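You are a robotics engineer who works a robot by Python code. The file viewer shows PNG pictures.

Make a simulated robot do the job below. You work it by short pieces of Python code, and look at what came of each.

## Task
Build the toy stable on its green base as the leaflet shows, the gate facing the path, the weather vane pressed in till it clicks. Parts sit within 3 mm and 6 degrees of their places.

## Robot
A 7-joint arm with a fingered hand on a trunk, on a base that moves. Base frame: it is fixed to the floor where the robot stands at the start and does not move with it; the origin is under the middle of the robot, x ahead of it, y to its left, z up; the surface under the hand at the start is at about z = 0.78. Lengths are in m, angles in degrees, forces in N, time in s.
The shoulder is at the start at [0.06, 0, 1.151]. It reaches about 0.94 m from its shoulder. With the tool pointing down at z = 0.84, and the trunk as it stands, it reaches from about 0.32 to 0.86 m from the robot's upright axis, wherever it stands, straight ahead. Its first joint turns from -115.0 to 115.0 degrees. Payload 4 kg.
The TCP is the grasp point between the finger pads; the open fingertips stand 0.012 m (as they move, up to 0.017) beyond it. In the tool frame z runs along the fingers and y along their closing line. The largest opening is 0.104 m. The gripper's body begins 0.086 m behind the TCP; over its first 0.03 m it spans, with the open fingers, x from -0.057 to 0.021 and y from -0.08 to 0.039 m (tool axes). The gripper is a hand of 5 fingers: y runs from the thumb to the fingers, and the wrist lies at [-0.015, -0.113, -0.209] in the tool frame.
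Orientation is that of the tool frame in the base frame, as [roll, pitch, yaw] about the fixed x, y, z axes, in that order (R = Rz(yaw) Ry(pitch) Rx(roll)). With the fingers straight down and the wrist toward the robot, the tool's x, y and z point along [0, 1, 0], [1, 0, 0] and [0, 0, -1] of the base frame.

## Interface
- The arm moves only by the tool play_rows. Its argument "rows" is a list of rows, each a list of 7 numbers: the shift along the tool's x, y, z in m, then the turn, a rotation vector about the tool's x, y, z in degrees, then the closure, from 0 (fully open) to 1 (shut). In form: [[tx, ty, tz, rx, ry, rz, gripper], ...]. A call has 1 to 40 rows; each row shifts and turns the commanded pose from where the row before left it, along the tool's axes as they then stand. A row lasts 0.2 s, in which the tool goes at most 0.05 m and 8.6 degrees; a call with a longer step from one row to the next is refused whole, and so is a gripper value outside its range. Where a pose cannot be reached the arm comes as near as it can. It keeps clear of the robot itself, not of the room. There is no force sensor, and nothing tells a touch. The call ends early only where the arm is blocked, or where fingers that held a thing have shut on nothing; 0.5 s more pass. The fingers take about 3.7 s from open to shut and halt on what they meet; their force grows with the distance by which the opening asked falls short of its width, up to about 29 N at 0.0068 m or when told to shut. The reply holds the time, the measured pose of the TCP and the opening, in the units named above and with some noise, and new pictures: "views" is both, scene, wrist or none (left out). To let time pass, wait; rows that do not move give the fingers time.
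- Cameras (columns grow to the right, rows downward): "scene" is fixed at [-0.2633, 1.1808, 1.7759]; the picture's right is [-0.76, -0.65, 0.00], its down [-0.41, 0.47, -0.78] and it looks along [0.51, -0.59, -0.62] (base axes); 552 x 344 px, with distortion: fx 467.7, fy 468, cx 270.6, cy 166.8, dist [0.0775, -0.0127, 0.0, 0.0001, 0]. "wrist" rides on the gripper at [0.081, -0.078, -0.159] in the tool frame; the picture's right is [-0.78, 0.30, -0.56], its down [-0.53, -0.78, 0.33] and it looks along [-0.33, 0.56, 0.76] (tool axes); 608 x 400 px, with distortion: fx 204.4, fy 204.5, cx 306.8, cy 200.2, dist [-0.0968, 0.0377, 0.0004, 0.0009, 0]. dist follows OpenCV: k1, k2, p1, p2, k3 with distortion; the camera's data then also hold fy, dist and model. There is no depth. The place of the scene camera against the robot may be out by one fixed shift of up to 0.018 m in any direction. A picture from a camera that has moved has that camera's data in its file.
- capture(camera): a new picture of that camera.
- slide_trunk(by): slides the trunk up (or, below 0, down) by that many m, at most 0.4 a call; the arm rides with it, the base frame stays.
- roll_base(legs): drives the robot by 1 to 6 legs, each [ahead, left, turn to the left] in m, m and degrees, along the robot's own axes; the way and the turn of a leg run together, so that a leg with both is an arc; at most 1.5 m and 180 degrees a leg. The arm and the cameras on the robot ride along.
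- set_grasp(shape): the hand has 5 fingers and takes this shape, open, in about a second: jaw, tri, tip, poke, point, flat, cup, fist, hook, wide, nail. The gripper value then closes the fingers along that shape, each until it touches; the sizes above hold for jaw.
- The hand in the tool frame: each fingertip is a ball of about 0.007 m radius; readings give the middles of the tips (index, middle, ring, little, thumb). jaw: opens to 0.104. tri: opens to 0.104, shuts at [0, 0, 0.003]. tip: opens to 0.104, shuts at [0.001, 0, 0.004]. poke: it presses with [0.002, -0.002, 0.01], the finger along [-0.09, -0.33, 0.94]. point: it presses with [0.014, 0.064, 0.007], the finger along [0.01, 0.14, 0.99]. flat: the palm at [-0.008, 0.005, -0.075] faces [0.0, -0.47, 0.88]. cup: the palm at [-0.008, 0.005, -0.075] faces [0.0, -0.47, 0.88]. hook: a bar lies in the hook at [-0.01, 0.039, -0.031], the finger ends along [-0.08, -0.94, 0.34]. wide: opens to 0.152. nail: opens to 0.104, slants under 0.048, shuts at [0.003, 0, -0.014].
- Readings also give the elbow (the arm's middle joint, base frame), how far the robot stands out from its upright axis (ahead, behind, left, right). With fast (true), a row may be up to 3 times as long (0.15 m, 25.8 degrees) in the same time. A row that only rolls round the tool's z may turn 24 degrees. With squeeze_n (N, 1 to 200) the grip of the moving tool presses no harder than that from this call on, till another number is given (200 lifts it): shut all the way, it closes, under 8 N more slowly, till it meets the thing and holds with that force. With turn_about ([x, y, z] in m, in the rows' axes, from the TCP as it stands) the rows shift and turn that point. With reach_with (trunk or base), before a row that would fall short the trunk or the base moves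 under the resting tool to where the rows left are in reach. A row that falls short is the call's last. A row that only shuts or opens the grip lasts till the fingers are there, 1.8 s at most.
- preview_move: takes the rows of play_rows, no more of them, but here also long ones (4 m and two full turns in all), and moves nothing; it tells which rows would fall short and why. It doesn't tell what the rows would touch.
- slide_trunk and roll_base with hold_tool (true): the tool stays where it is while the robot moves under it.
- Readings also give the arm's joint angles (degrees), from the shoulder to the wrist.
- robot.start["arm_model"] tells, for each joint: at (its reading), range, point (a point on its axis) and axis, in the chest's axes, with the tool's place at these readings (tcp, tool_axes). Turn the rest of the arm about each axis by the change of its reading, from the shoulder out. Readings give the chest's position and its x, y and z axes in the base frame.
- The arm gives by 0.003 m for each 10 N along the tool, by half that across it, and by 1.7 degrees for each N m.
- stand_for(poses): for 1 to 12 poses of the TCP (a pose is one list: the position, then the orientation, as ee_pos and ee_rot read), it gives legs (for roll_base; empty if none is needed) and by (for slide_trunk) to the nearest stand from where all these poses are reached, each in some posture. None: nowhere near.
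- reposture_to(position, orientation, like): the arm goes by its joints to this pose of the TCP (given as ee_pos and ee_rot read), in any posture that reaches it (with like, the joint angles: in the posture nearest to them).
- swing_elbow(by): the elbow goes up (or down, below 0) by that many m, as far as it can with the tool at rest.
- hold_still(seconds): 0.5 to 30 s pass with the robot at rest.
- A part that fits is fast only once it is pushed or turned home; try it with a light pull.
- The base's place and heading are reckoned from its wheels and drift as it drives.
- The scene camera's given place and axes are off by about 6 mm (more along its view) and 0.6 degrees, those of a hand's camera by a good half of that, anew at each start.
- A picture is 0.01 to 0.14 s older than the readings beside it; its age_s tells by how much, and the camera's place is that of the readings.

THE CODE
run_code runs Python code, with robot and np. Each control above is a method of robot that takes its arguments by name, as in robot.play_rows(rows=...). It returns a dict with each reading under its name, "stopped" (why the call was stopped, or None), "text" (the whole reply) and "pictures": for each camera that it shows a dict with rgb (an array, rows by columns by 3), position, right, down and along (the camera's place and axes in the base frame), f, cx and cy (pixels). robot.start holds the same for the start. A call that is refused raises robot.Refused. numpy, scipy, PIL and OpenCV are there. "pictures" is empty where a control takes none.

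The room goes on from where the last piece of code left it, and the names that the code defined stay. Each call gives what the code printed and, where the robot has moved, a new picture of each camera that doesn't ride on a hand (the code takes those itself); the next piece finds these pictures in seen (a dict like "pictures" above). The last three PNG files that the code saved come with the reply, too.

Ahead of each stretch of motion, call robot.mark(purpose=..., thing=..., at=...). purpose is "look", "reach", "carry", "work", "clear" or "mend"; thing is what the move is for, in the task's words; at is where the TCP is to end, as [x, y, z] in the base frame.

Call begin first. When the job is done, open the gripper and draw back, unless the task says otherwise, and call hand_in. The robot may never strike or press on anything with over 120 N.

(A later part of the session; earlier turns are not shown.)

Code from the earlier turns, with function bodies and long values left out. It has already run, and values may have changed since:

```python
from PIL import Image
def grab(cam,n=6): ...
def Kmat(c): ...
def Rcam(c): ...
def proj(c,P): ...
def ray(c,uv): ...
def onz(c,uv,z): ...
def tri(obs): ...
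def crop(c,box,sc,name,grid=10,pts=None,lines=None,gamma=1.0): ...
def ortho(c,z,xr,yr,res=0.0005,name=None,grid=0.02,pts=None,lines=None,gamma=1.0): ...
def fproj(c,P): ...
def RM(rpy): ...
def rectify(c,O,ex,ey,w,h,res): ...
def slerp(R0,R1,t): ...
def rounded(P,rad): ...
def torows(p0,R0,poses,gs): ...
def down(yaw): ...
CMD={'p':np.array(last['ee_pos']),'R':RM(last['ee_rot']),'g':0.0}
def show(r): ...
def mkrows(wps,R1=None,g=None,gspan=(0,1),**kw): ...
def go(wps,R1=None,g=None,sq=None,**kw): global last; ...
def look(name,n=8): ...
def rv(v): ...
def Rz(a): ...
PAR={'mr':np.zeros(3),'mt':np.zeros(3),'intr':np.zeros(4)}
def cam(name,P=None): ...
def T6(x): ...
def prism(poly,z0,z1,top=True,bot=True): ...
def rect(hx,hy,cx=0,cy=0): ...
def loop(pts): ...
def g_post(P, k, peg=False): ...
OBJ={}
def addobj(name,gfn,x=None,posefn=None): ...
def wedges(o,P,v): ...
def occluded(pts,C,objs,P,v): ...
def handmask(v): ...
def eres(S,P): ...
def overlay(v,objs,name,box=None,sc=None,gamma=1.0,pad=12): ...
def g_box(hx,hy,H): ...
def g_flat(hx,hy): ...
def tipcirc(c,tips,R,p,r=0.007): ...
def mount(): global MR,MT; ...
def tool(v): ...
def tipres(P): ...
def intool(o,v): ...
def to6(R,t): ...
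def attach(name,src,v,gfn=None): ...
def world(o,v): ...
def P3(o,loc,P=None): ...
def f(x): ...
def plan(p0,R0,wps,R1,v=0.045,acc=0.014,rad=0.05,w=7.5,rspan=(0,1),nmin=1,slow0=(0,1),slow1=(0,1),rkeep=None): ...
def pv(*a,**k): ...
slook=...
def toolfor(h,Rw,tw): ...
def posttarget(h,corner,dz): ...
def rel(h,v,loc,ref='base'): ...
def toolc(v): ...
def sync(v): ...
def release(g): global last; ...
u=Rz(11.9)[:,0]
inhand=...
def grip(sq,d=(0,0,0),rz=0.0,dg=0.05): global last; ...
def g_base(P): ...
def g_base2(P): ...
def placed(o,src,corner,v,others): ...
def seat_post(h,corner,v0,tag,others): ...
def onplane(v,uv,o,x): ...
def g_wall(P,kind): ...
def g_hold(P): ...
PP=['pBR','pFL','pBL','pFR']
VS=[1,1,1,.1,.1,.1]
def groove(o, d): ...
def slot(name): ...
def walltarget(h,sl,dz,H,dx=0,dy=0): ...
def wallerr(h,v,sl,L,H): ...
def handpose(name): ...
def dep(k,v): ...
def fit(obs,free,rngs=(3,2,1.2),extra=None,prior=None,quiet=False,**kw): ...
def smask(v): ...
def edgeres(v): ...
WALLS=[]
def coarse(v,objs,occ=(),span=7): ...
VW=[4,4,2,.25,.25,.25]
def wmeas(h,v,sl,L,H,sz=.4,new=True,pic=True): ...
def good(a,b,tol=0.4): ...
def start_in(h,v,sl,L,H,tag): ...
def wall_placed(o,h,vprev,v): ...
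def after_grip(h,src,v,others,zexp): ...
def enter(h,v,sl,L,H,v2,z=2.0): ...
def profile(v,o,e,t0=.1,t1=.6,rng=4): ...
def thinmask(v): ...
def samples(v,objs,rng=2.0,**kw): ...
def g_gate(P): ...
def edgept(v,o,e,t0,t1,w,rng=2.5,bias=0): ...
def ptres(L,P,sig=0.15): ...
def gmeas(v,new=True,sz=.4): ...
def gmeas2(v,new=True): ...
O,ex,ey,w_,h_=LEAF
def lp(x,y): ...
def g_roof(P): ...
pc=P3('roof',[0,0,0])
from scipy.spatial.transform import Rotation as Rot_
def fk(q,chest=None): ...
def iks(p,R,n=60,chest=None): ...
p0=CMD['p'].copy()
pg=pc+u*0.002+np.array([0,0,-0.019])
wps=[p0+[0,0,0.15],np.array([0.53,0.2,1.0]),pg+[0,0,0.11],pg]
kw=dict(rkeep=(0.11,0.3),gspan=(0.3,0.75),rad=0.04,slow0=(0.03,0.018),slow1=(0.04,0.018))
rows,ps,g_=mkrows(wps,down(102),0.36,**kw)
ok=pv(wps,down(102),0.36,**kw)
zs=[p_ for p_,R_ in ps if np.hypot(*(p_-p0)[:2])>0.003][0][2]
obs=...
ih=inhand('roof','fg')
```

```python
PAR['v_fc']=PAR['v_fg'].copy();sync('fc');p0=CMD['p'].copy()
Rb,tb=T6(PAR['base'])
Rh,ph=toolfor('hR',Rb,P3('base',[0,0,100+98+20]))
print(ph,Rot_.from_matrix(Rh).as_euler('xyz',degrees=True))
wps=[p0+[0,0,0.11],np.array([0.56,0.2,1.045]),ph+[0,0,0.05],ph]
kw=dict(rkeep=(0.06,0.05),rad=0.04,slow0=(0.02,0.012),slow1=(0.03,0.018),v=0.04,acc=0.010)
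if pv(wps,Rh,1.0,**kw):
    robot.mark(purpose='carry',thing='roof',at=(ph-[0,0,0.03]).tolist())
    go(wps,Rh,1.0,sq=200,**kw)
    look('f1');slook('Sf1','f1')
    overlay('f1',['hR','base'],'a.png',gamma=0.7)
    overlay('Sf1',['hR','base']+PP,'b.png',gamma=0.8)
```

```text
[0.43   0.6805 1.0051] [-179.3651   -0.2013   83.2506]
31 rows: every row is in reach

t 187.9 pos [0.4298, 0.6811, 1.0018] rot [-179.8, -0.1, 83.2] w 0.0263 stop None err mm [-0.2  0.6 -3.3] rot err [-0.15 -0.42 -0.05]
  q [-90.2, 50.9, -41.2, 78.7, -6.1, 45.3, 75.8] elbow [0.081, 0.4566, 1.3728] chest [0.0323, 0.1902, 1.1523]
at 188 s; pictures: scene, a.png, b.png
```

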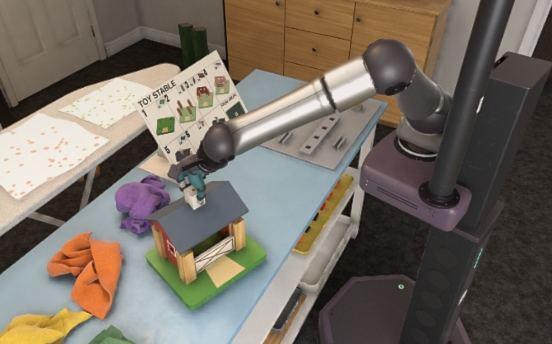

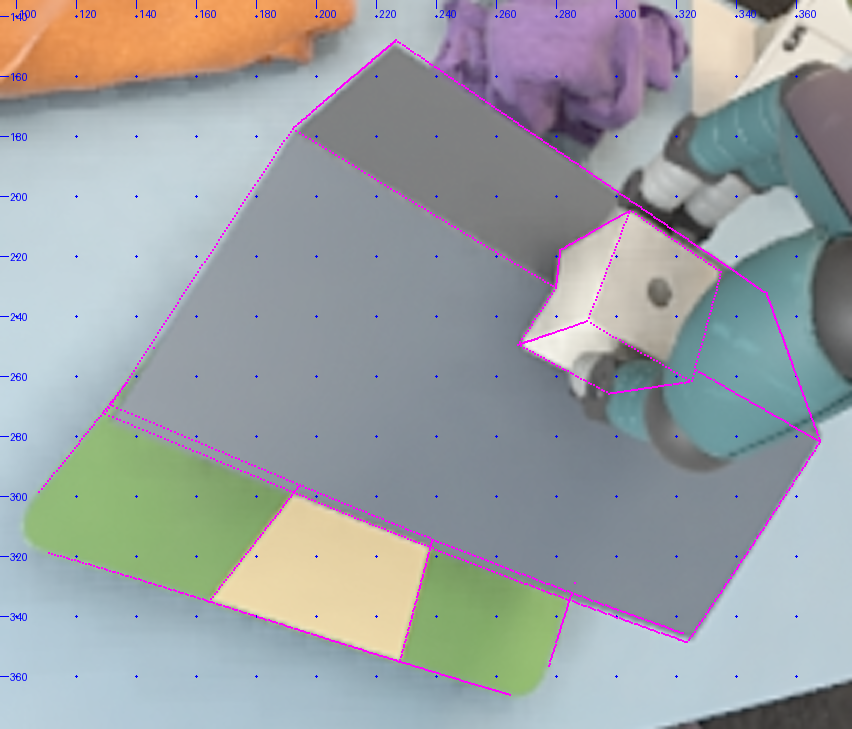

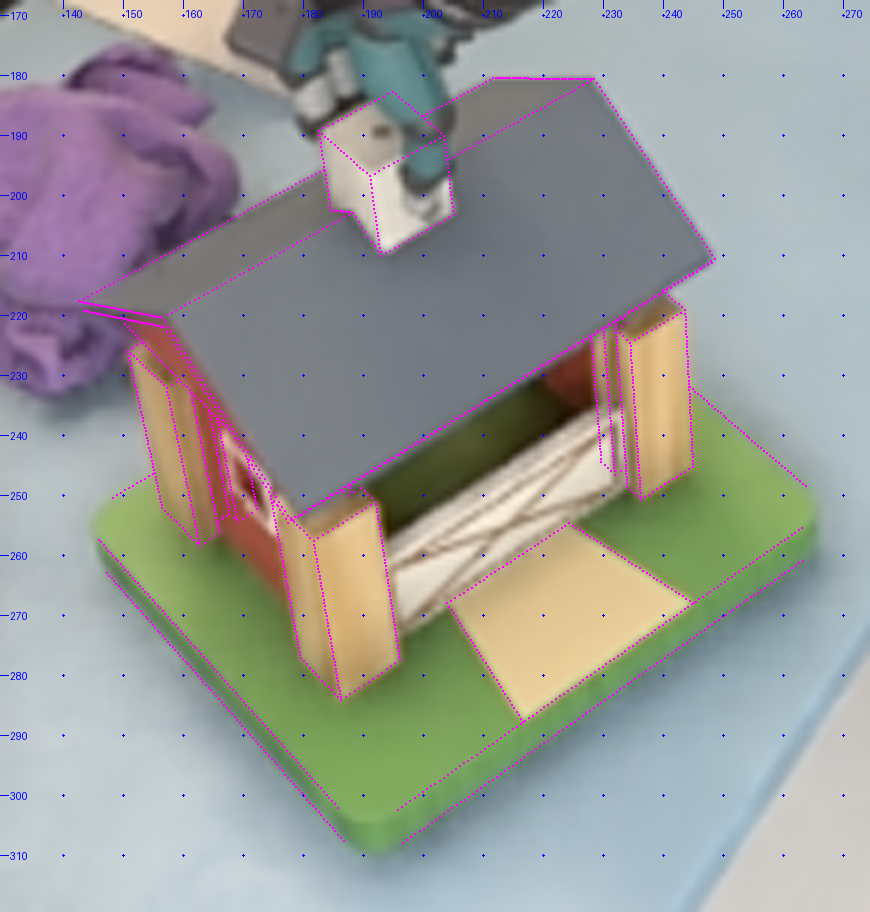

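```python
def g_roof2(P):
    E,B=g_roof(P);keep=[i for i in range(len(E)) if i not in(22,25)];return E[keep],B
OBJ['hR']=(g_roof2,OBJ['hR'][1])
fit({'f1':(['hR','base'],PP+WALLS)},{'hR':[3,3,3,2,2,3],'v_f1':VW},rngs=(3,2,1.2))
print('wrist only',rel('hR','f1',[0,0,-92]));edgeres('f1')
fit({'f1':(['hR','base'],PP+WALLS),'Sf1':(['hR','base']+PP,WALLS)},{'hR':[3,3,3,2,2,3],'v_f1':VW,'v_S':[10,10,10,1,1,1]},rngs=(2,1.2),prior={'v_S':PAR['v_S'].copy()}) if False else None
vS0=PAR['v_S'].copy()
fit({'f1':(['hR','base'],PP+WALLS),'Sf1':(['hR','base']+PP,WALLS)},{'hR':[3,3,3,2,2,3],'v_f1':VW,'v_S':[1,1,1,.03,.03,.03]},rngs=(2,1.2),prior={'v_S':vS0})
print('both',rel('hR','f1',[0,0,-92]),vS0);edgeres('Sf1')
# scene only
addobj('tmpR',g_roof2,world('hR','f1'))
fit({'Sf1':(['tmpR'],[])},{'tmpR':[3,3,0.3,0.3,0.3,1]},rngs=(2,1.2))
print('scene only',rel('tmpR','Sf1',[0,0,-92]))
for o in PP+WALLS:print(o,rel(o,'f1',[0,0,0]))
crop(cam('Sf1'),(135,170,275,315),8,'b.png',grid=0)
```

```text
f1 n590 mad0.21
  hR [-0.74 -0.64 20.6  -0.33  0.08  0.44] sd [0.12 0.1  0.12 0.08 0.09 0.06]
  v_f1 [-0.32  0.39  0.23 -0.05  0.02  0.11] sd [1.43 1.21 0.6  0.19 0.23 0.09]
wrist only [ -0.67   0.57 121.12  -0.29   0.32   0.55]
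f1 hR [(0, 9, -0.32), (1, 14, -0.58), (4, 8, 0.38), (5, 11, -0.73), (9, 6, -0.05), (11, 10, -0.34), (12, 12, 0.47), (14, 54, 0.2), (15, 65, -0.52), (16, 26, 0.1), (18, 92, -0.2), (20, 56, -0.06), (21, 51, -0.0), (25, 1, -0.7)]
f1 base [(17, 19, 0.1), (18, 95, 0.1), (19, 12, 0.01), (25, 26, 0.1), (26, 23, -0.11)]
f1 n588 mad0.21 | Sf1 n494 mad0.14
  hR [-0.87 -0.66 20.64 -0.31 -0.01  0.44] sd [0.11 0.1  0.12 0.07 0.08 0.06]
  v_f1 [-1.49  0.86  0.38 -0.12 -0.17  0.14] sd [0.91 0.75 0.35 0.12 0.15 0.08]
  v_S [-6.43 15.22 -3.07  0.27  0.31  0.29] sd [0.63 0.58 0.72 0.03 0.03 0.03]
both [ -1.06   0.77 121.62  -0.32   0.04   0.57] [-6.2753 15.2285 -3.2634  0.2725  0.3071  0.2904]
Sf1 hR [(0, 4, 0.56), (1, 6, 0.02), (2, 1, -0.67), (3, 6, -0.16), (4, 3, 0.36), (5, 4, -0.13), (6, 4, -0.07), (11, 6, 0.21), (12, 1, -0.21), (14, 32, 0.19), (15, 19, -0.55), (17, 7, -0.1), (18, 35, -1.06), (19, 6, 0.43), (21, 22, 0.17), (26, 3, -0.49)]
Sf1 base [(16, 3, 0.21), (17, 39, 0.1), (18, 47, 0.32), (19, 14, -0.1), (21, 39, -0.1), (22, 54, -0.03), (25, 12, 0.1), (26, 13, -0.0)]
Sf1 pBR []
Sf1 pFL [(2, 3, -0.11), (31, 3, -0.2), (32, 7, -0.11), (33, 5, -0.12), (34, 5, -0.22), (35, 14, 0.04)]
Sf1 pBL [(2, 13, -0.11), (5, 12, 0.04), (33, 2, 0.3), (34, 2, 0.6), (35, 11, -0.01)]
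Sf1 pFR [(17, 4, -0.11), (30, 4, -0.02), (31, 4, -0.07), (32, 13, 0.29), (33, 1, -0.0), (35, 11, -0.01)]
Sf1 n180 mad0.43
  tmpR [ 425.65  682.49 1021.75   -0.31   -0.57   -6.43] sd [0.42 0.48 0.3  0.23 0.18 0.32]
scene only [ -1.87   1.19 121.69  -0.25  -0.6    0.32]
pBR [ 54.81 -79.66  99.83  -0.03   0.05   0.16]
pFL [-55.27  80.27  99.97  -0.04   0.06   0.67]
pBL [55.07 79.75 99.88 -0.   -0.1   1.5 ]
pFR [-55.01 -80.    99.89  -0.12   0.06  -1.44]
wBack [54.24  0.3  99.34  0.09 -0.24 -0.21]
wLeft [ 0.15 80.06 99.24  0.25 -0.07 88.8 ]
wRight [  0.39 -79.85  98.94  -0.18  -0.36  91.21]
wGate [-54.89   0.09  49.49  -0.13  -0.16   0.19]
at 188 s; pictures: b.png
```

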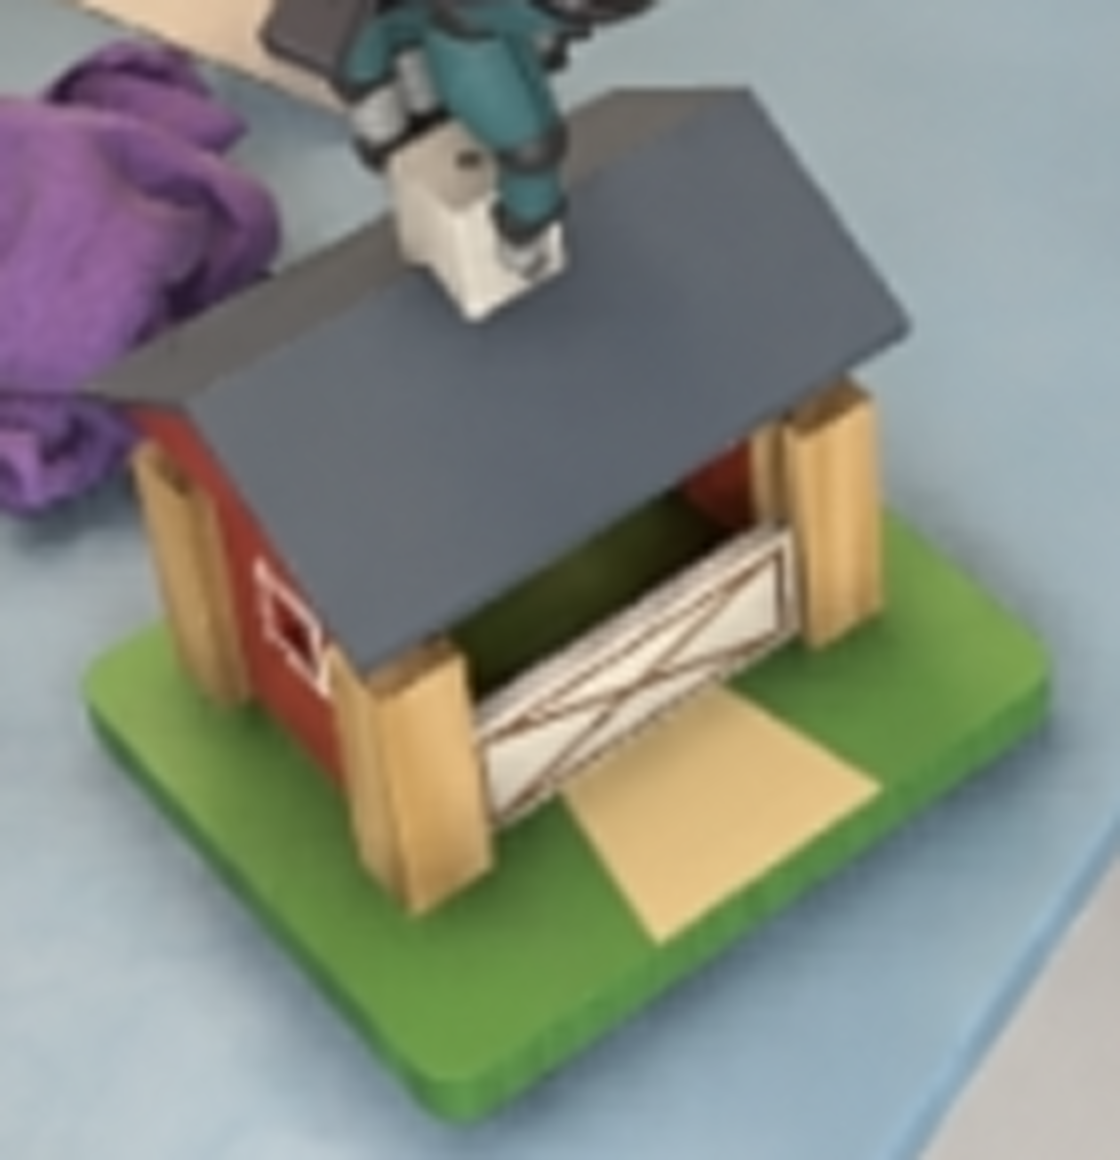

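```python
def roof_meas(v,vprev):
    look(v);slook('S'+v,v);PAR['v_'+v]=PAR['v_'+vprev].copy()
    fit({v:(['hR','base'],PP+WALLS)},{'hR':[3,3,3,2,2,3],'v_'+v:VW},rngs=(3,2,1.2),quiet=True)
    a=rel('hR',v,[0,0,-88])
    fit({v:(['hR','base'],PP+WALLS),'S'+v:(['hR','base']+PP,WALLS)},{'hR':[3,3,3,2,2,3],'v_'+v:VW},rngs=(2,1.2))
    b=rel('hR',v,[0,0,-88]);print('wrist',a,'both',b);return (a+b)/2
def roof_to(v,z,**kw):
    sync(v);R_,p_=toolfor('hR',Rb,P3('base',[0,0,z+88]));print('move',((p_-CMD['p'])*1e3).round(1))
    return go([p_],R_,1.0,**kw)
roof_to('f1',112,v=0.008,acc=0.004)
m=roof_meas('f2','f1')
overlay('Sf2',['hR','base']+PP,'b.png',gamma=0.8)
```

```text
Traceback (most recent call last):
  File "code92", line 10, in <module>
    roof_to('f1',112,v=0.008,acc=0.004)
    ~~~~~~~^^^^^^^^^^^^^^^^^^^^^^^^^^^^
TypeError: roof_to() got multiple values for argument 'v'
at 188 s; pictures: none, as the robot has not moved
```

```python
def roof_to(view,z,**kw):
    sync(view);R_,p_=toolfor('hR',Rb,P3('base',[0,0,z+88]));print('move',((p_-CMD['p'])*1e3).round(1))
    return go([p_],R_,1.0,**kw)
roof_to('f1',112,v=0.008,acc=0.004)
m=roof_meas('f2','f1')
overlay('Sf2',['hR','base']+PP,'b.png',gamma=0.8)
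```

```text
move [  0.9  -1.3 -13.6]
t 189.2 pos [0.4319, 0.6803, 0.9877] rot [-179.7, -0.7, 82.6] w 0.0263 stop None err mm [ 2.7 -0.9  0.3] rot err [ 0.43  0.24 -0.21]
  q [-90.0, 52.1, -41.1, 79.4, -5.6, 43.5, 77.0] elbow [0.0786, 0.461, 1.3647] chest [0.0323, 0.1902, 1.1523]
f2 n584 mad0.20 | Sf2 n449 mad0.10
  hR [-0.76 -0.77 20.63 -0.14  0.1   0.46] sd [0.12 0.1  0.12 0.07 0.09 0.05]
  v_f2 [-1.27  1.69 -0.59 -0.07 -0.13  0.1 ] sd [0.94 0.73 0.29 0.12 0.16 0.08]
wrist [  0.24   0.53 111.74   0.51   0.6   -0.12] both [  0.01   0.68 112.3    0.49   0.34  -0.1 ]
at 189 s; pictures: scene, b.png
```

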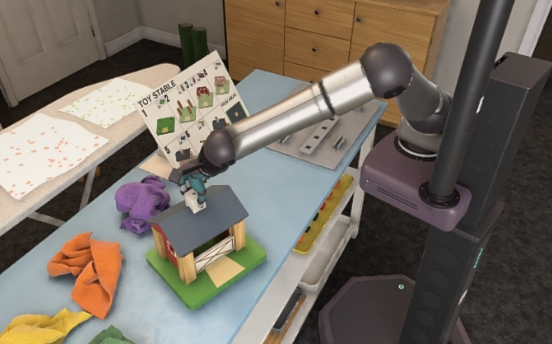

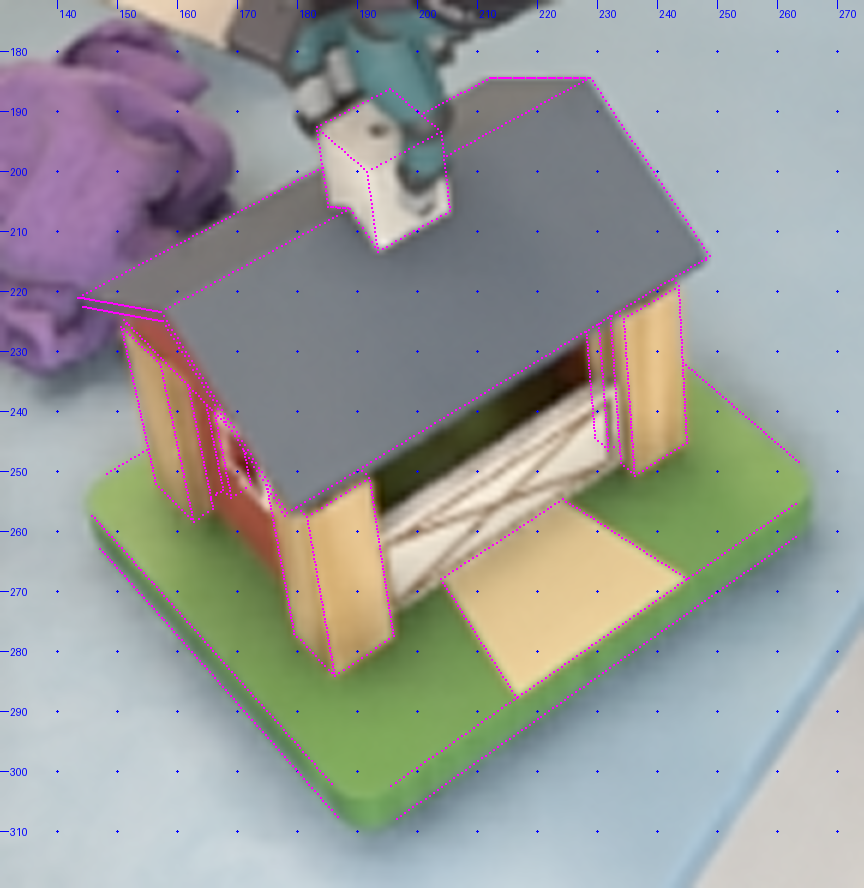

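```python
def roof_step(view,m,dz,gain=0.7):
    sync(view);piv=P3('base',m[:3])
    dR=Rb@Rot_.from_rotvec(-np.radians(m[3:])*gain).as_matrix()@Rb.T
    p_=piv+Rb@np.array([-m[0]*gain,-m[1]*gain,dz])*1e-3+dR@(CMD['p']-piv)
    print('move',((p_-CMD['p'])*1e3).round(1))
    return go([p_],dR@CMD['R'],1.0,v=0.003,acc=0.002)
roof_step('f2',m,-6.5)
m3=roof_meas('f3','f2')
overlay('Sf3',['hR','base']+PP,'b.png',gamma=0.8)
```

```text
move [-0.5  0.  -6.5]
t 190.2 pos [0.4299, 0.6806, 0.9823] rot [-180.0, -0.3, 82.7] w 0.0263 stop None err mm [ 0.8 -0.8  1.1] rot err [ 0.03  0.08 -0.06]
  q [-90.3, 52.9, -41.2, 79.3, -5.7, 43.4, 77.5] elbow [0.0794, 0.4648, 1.3621] chest [0.0323, 0.1902, 1.1523]
f3 n584 mad0.20 | Sf3 n449 mad0.11
  hR [-0.79 -0.8  20.69 -0.08  0.09  0.45] sd [0.12 0.1  0.12 0.07 0.08 0.05]
  v_f3 [-0.77  0.61 -0.5  -0.05 -0.05  0.03] sd [0.92 0.71 0.28 0.12 0.16 0.07]
wrist [ -0.73   0.53 106.08   0.14   0.17  -0.11] both [ -0.78   0.62 106.55   0.18   0.03  -0.1 ]
at 190 s; pictures: scene, b.png
```

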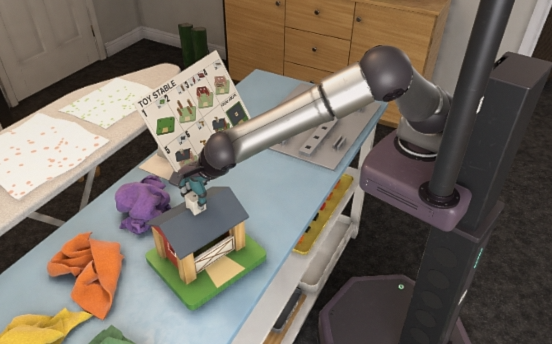

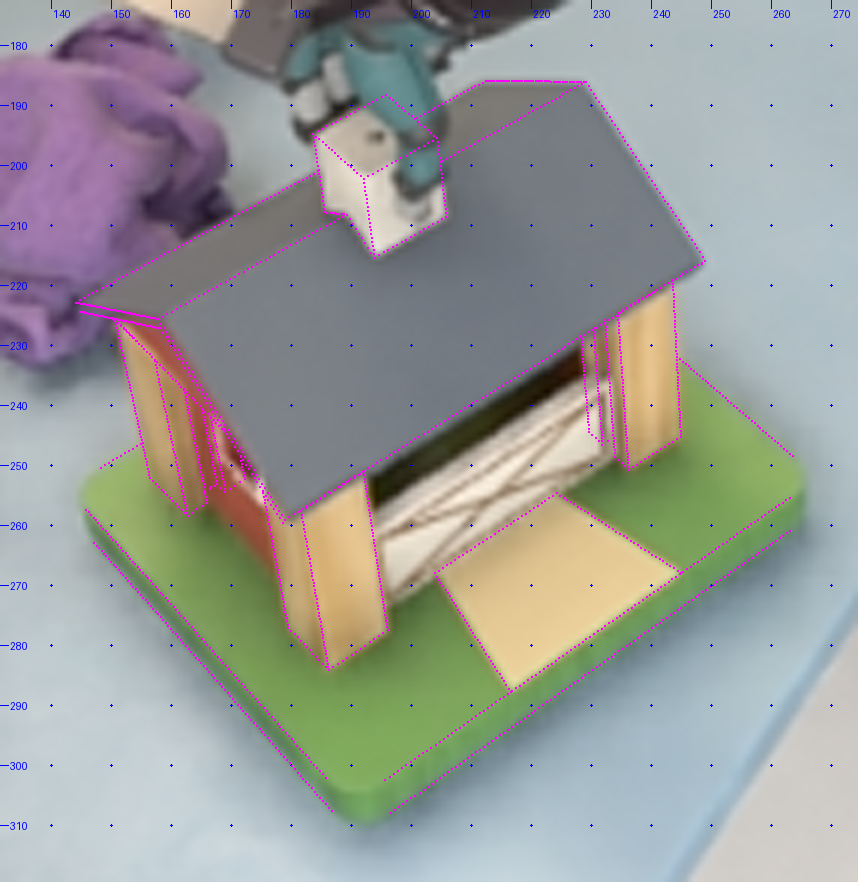

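```python
roof_step('f3',m3,-8,gain=1.0)
m4=roof_meas('f4','f3')
overlay('Sf4',['hR','base']+PP,'b.png',gamma=0.8)
```

```text
move [ 0.6 -0.5 -8. ]
t 191.4 pos [0.4307, 0.6802, 0.974] rot [179.8, 0.0, 82.7] w 0.0263 stop None err mm [ 1.6 -1.1  0.1] rot err [-0.11 -0.03 -0.11]
  q [-90.3, 53.8, -41.2, 79.3, -5.8, 42.9, 77.9] elbow [0.0784, 0.4695, 1.3586] chest [0.0321, 0.19, 1.1524]
f4 n615 mad0.21 | Sf4 n457 mad0.18
  hR [-0.83 -0.91 20.98  0.2   0.25  0.47] sd [0.12 0.1  0.12 0.07 0.08 0.05]
  v_f4 [-1.8   0.51 -0.06 -0.14 -0.31 -0.03] sd [0.88 0.7  0.26 0.12 0.15 0.07]
wrist [ 0.48 -0.64 98.8   0.05  0.27 -0.09] both [-0.1  -0.54 99.52  0.02 -0.26 -0.11]
at 191 s; pictures: scene, b.png
```

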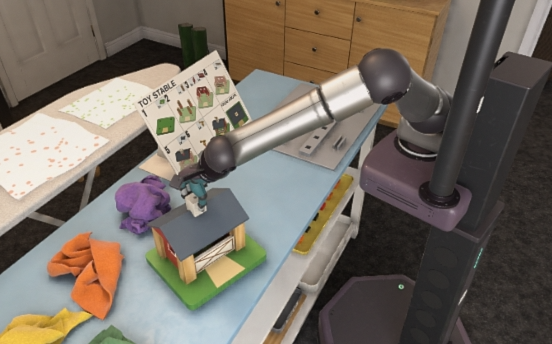

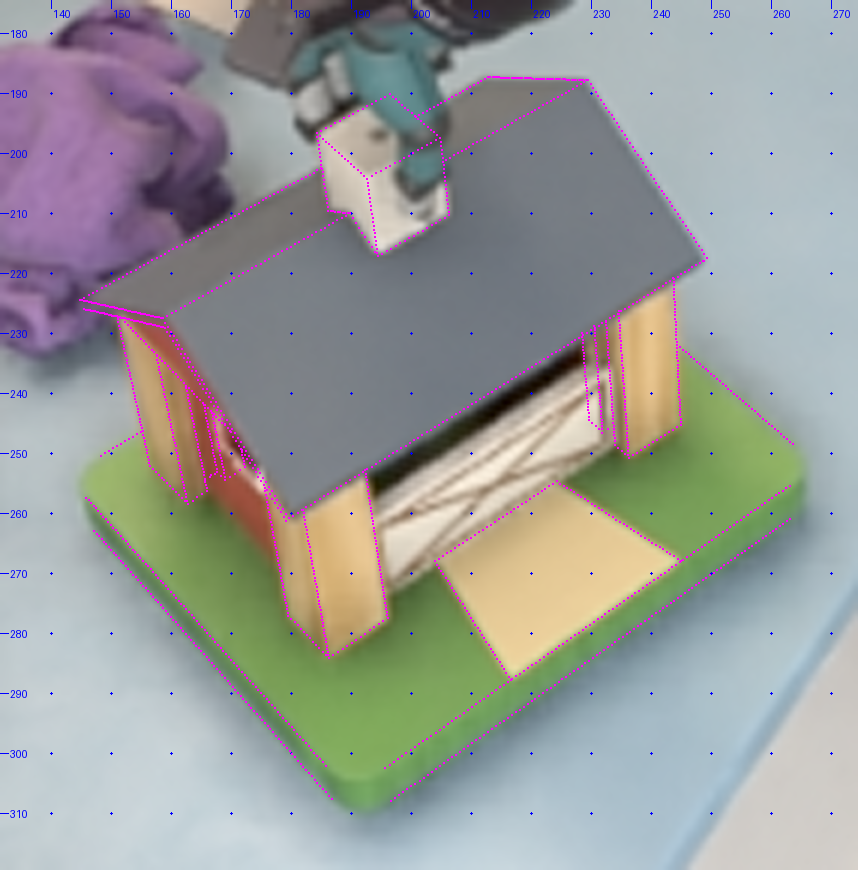

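```python
sync('f4')
robot.mark(purpose='clear',thing='roof',at=(CMD['p']+[0,0,0.07]).tolist())
release(0.5)
look('r9');slook('Sr9','r9');PAR['v_r9']=PAR['v_f4'].copy()
addobj('Roof',g_roof2,world('hR','f4'))
fit({'r9':(['Roof','base'],PP+WALLS),'Sr9':(['Roof','base']+PP,WALLS)},{'Roof':[3,3,3,2,2,3],'v_r9':VW},rngs=(3,2,1.2))
print(rel('Roof','r9',[0,0,-88]))
overlay('r9',['Roof','base'],'a.png',gamma=0.7)
crop(cam('Sr9'),(135,170,275,315),7,'b.png',grid=0)
crop(cam('Sr9'),(340,85,375,120),24,'c.png',grid=5)
```

```text
t 193.1 pos [0.4309, 0.6801, 0.9721] rot [179.8, 0.1, 82.7] w 0.0525 stop None err mm [ 2.1 -0.7 -2.5] rot err [0.12 0.3  0.02]
  q [-90.3, 54.0, -41.2, 79.3, -5.7, 42.8, 77.9] elbow [0.0803, 0.4687, 1.3553] chest [0.0321, 0.19, 1.1523]
r9 n626 mad0.21 | Sr9 n456 mad0.20
  Roof [427.58 679.98 995.62   0.05  -0.27  -6.8 ] sd [0.51 0.43 0.35 0.13 0.16 0.09]
  v_r9 [-3.08  0.15 -0.91 -0.11 -0.29 -0.01] sd [0.88 0.69 0.26 0.12 0.15 0.07]
[-0.23 -0.56 99.56  0.08 -0.26 -0.05]
at 193 s; pictures: scene, a.png, b.png, c.png
```

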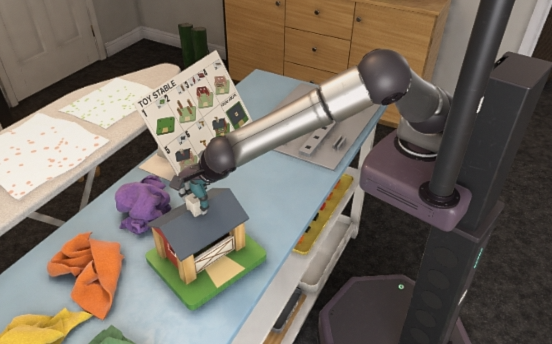

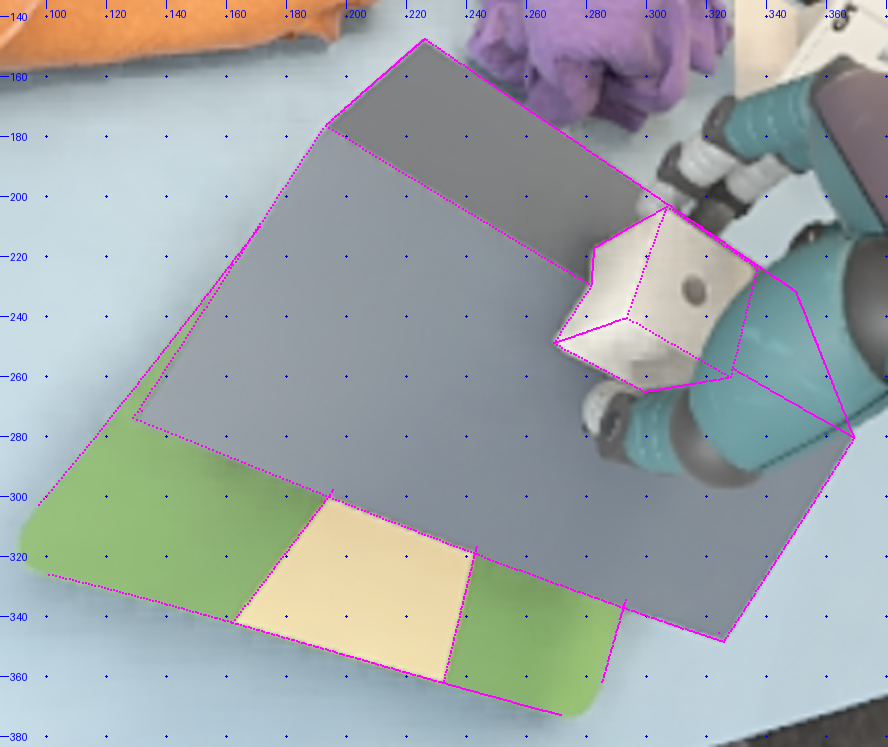

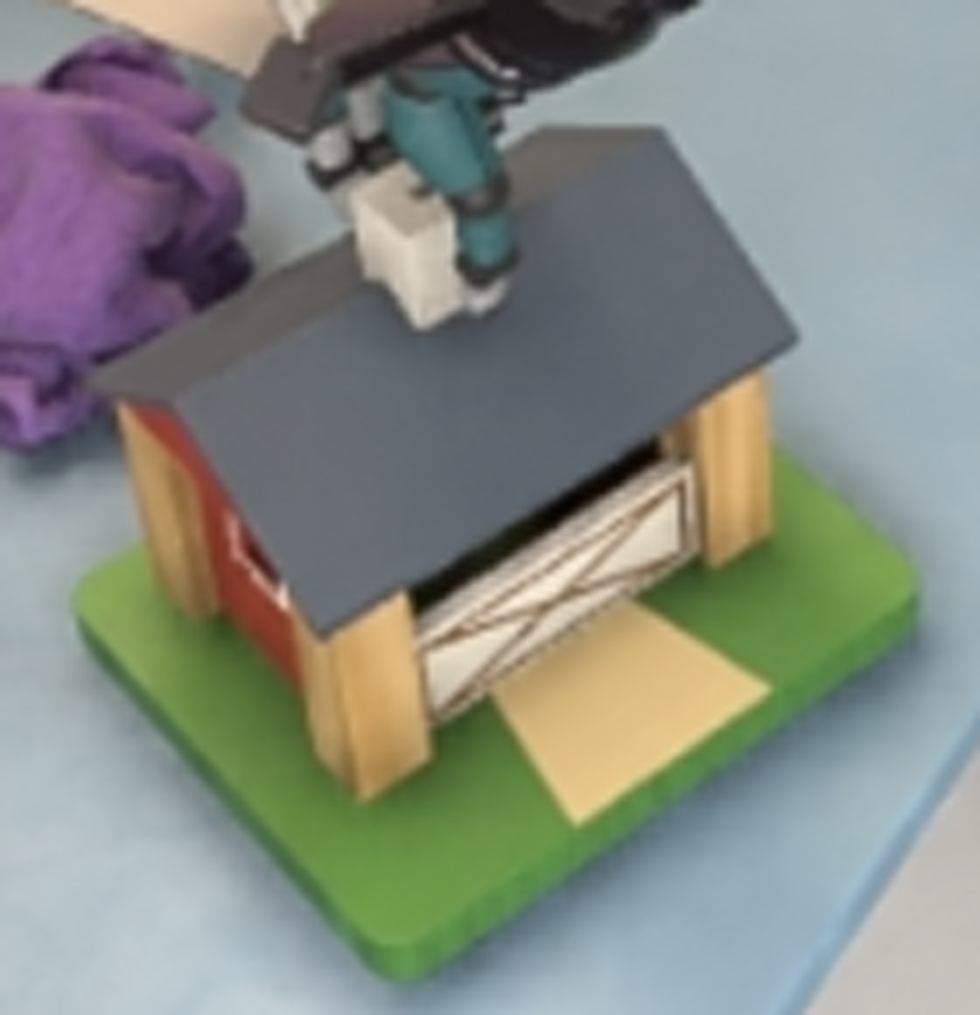

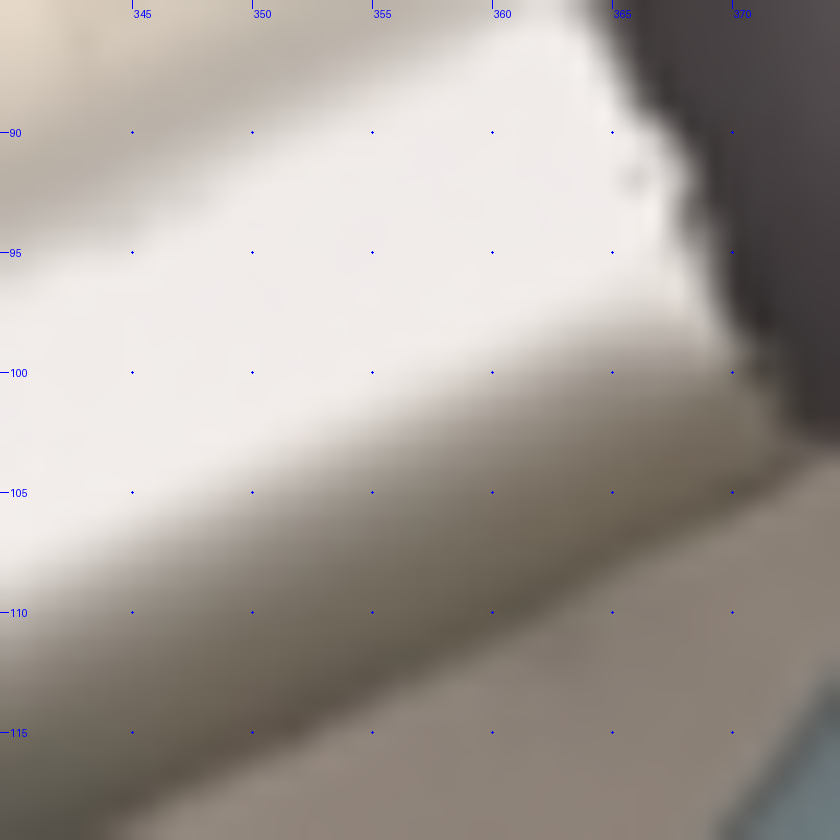

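```python
tiles=[]
for v in ['wAg','p1g2','p2g','wCg']:
    a=np.clip(rectify(cam(v),lp(470,700),ex,ey,140*0.0003,260*0.0003,0.0003/2.7),0,255).astype(np.uint8)
    b=np.clip(rectify(cam(v),lp(612,540),ex,ey,93.4*0.0003,100*0.0003,0.0003/4.05),0,255).astype(np.uint8)
    c_=np.clip(rectify(cam(v),lp(845,610),ex,ey,93.4*0.0003,100*0.0003,0.0003/4.05),0,255).astype(np.uint8)
    w2=min(a.shape[1],b.shape[1]);tiles.append(np.vstack([a[:,:w2],b[:,:w2],c_[:,:w2]]))
Image.fromarray(np.hstack(tiles)).save('a.png')
t=[np.array(crop(cam(v),bx,12,'t.png',grid=5)) for v,bx in[('p4g',(312,300,372,355)),('p3g',(345,322,405,377)),('p2g',(372,335,432,390)),('Sfg',(328,78,388,133))]]
Image.fromarray(np.vstack([np.hstack(t[:2]),np.hstack(t[2:])])).save('b.png')
```

```text
at 193 s; pictures: a.png, t.png, b.png
```

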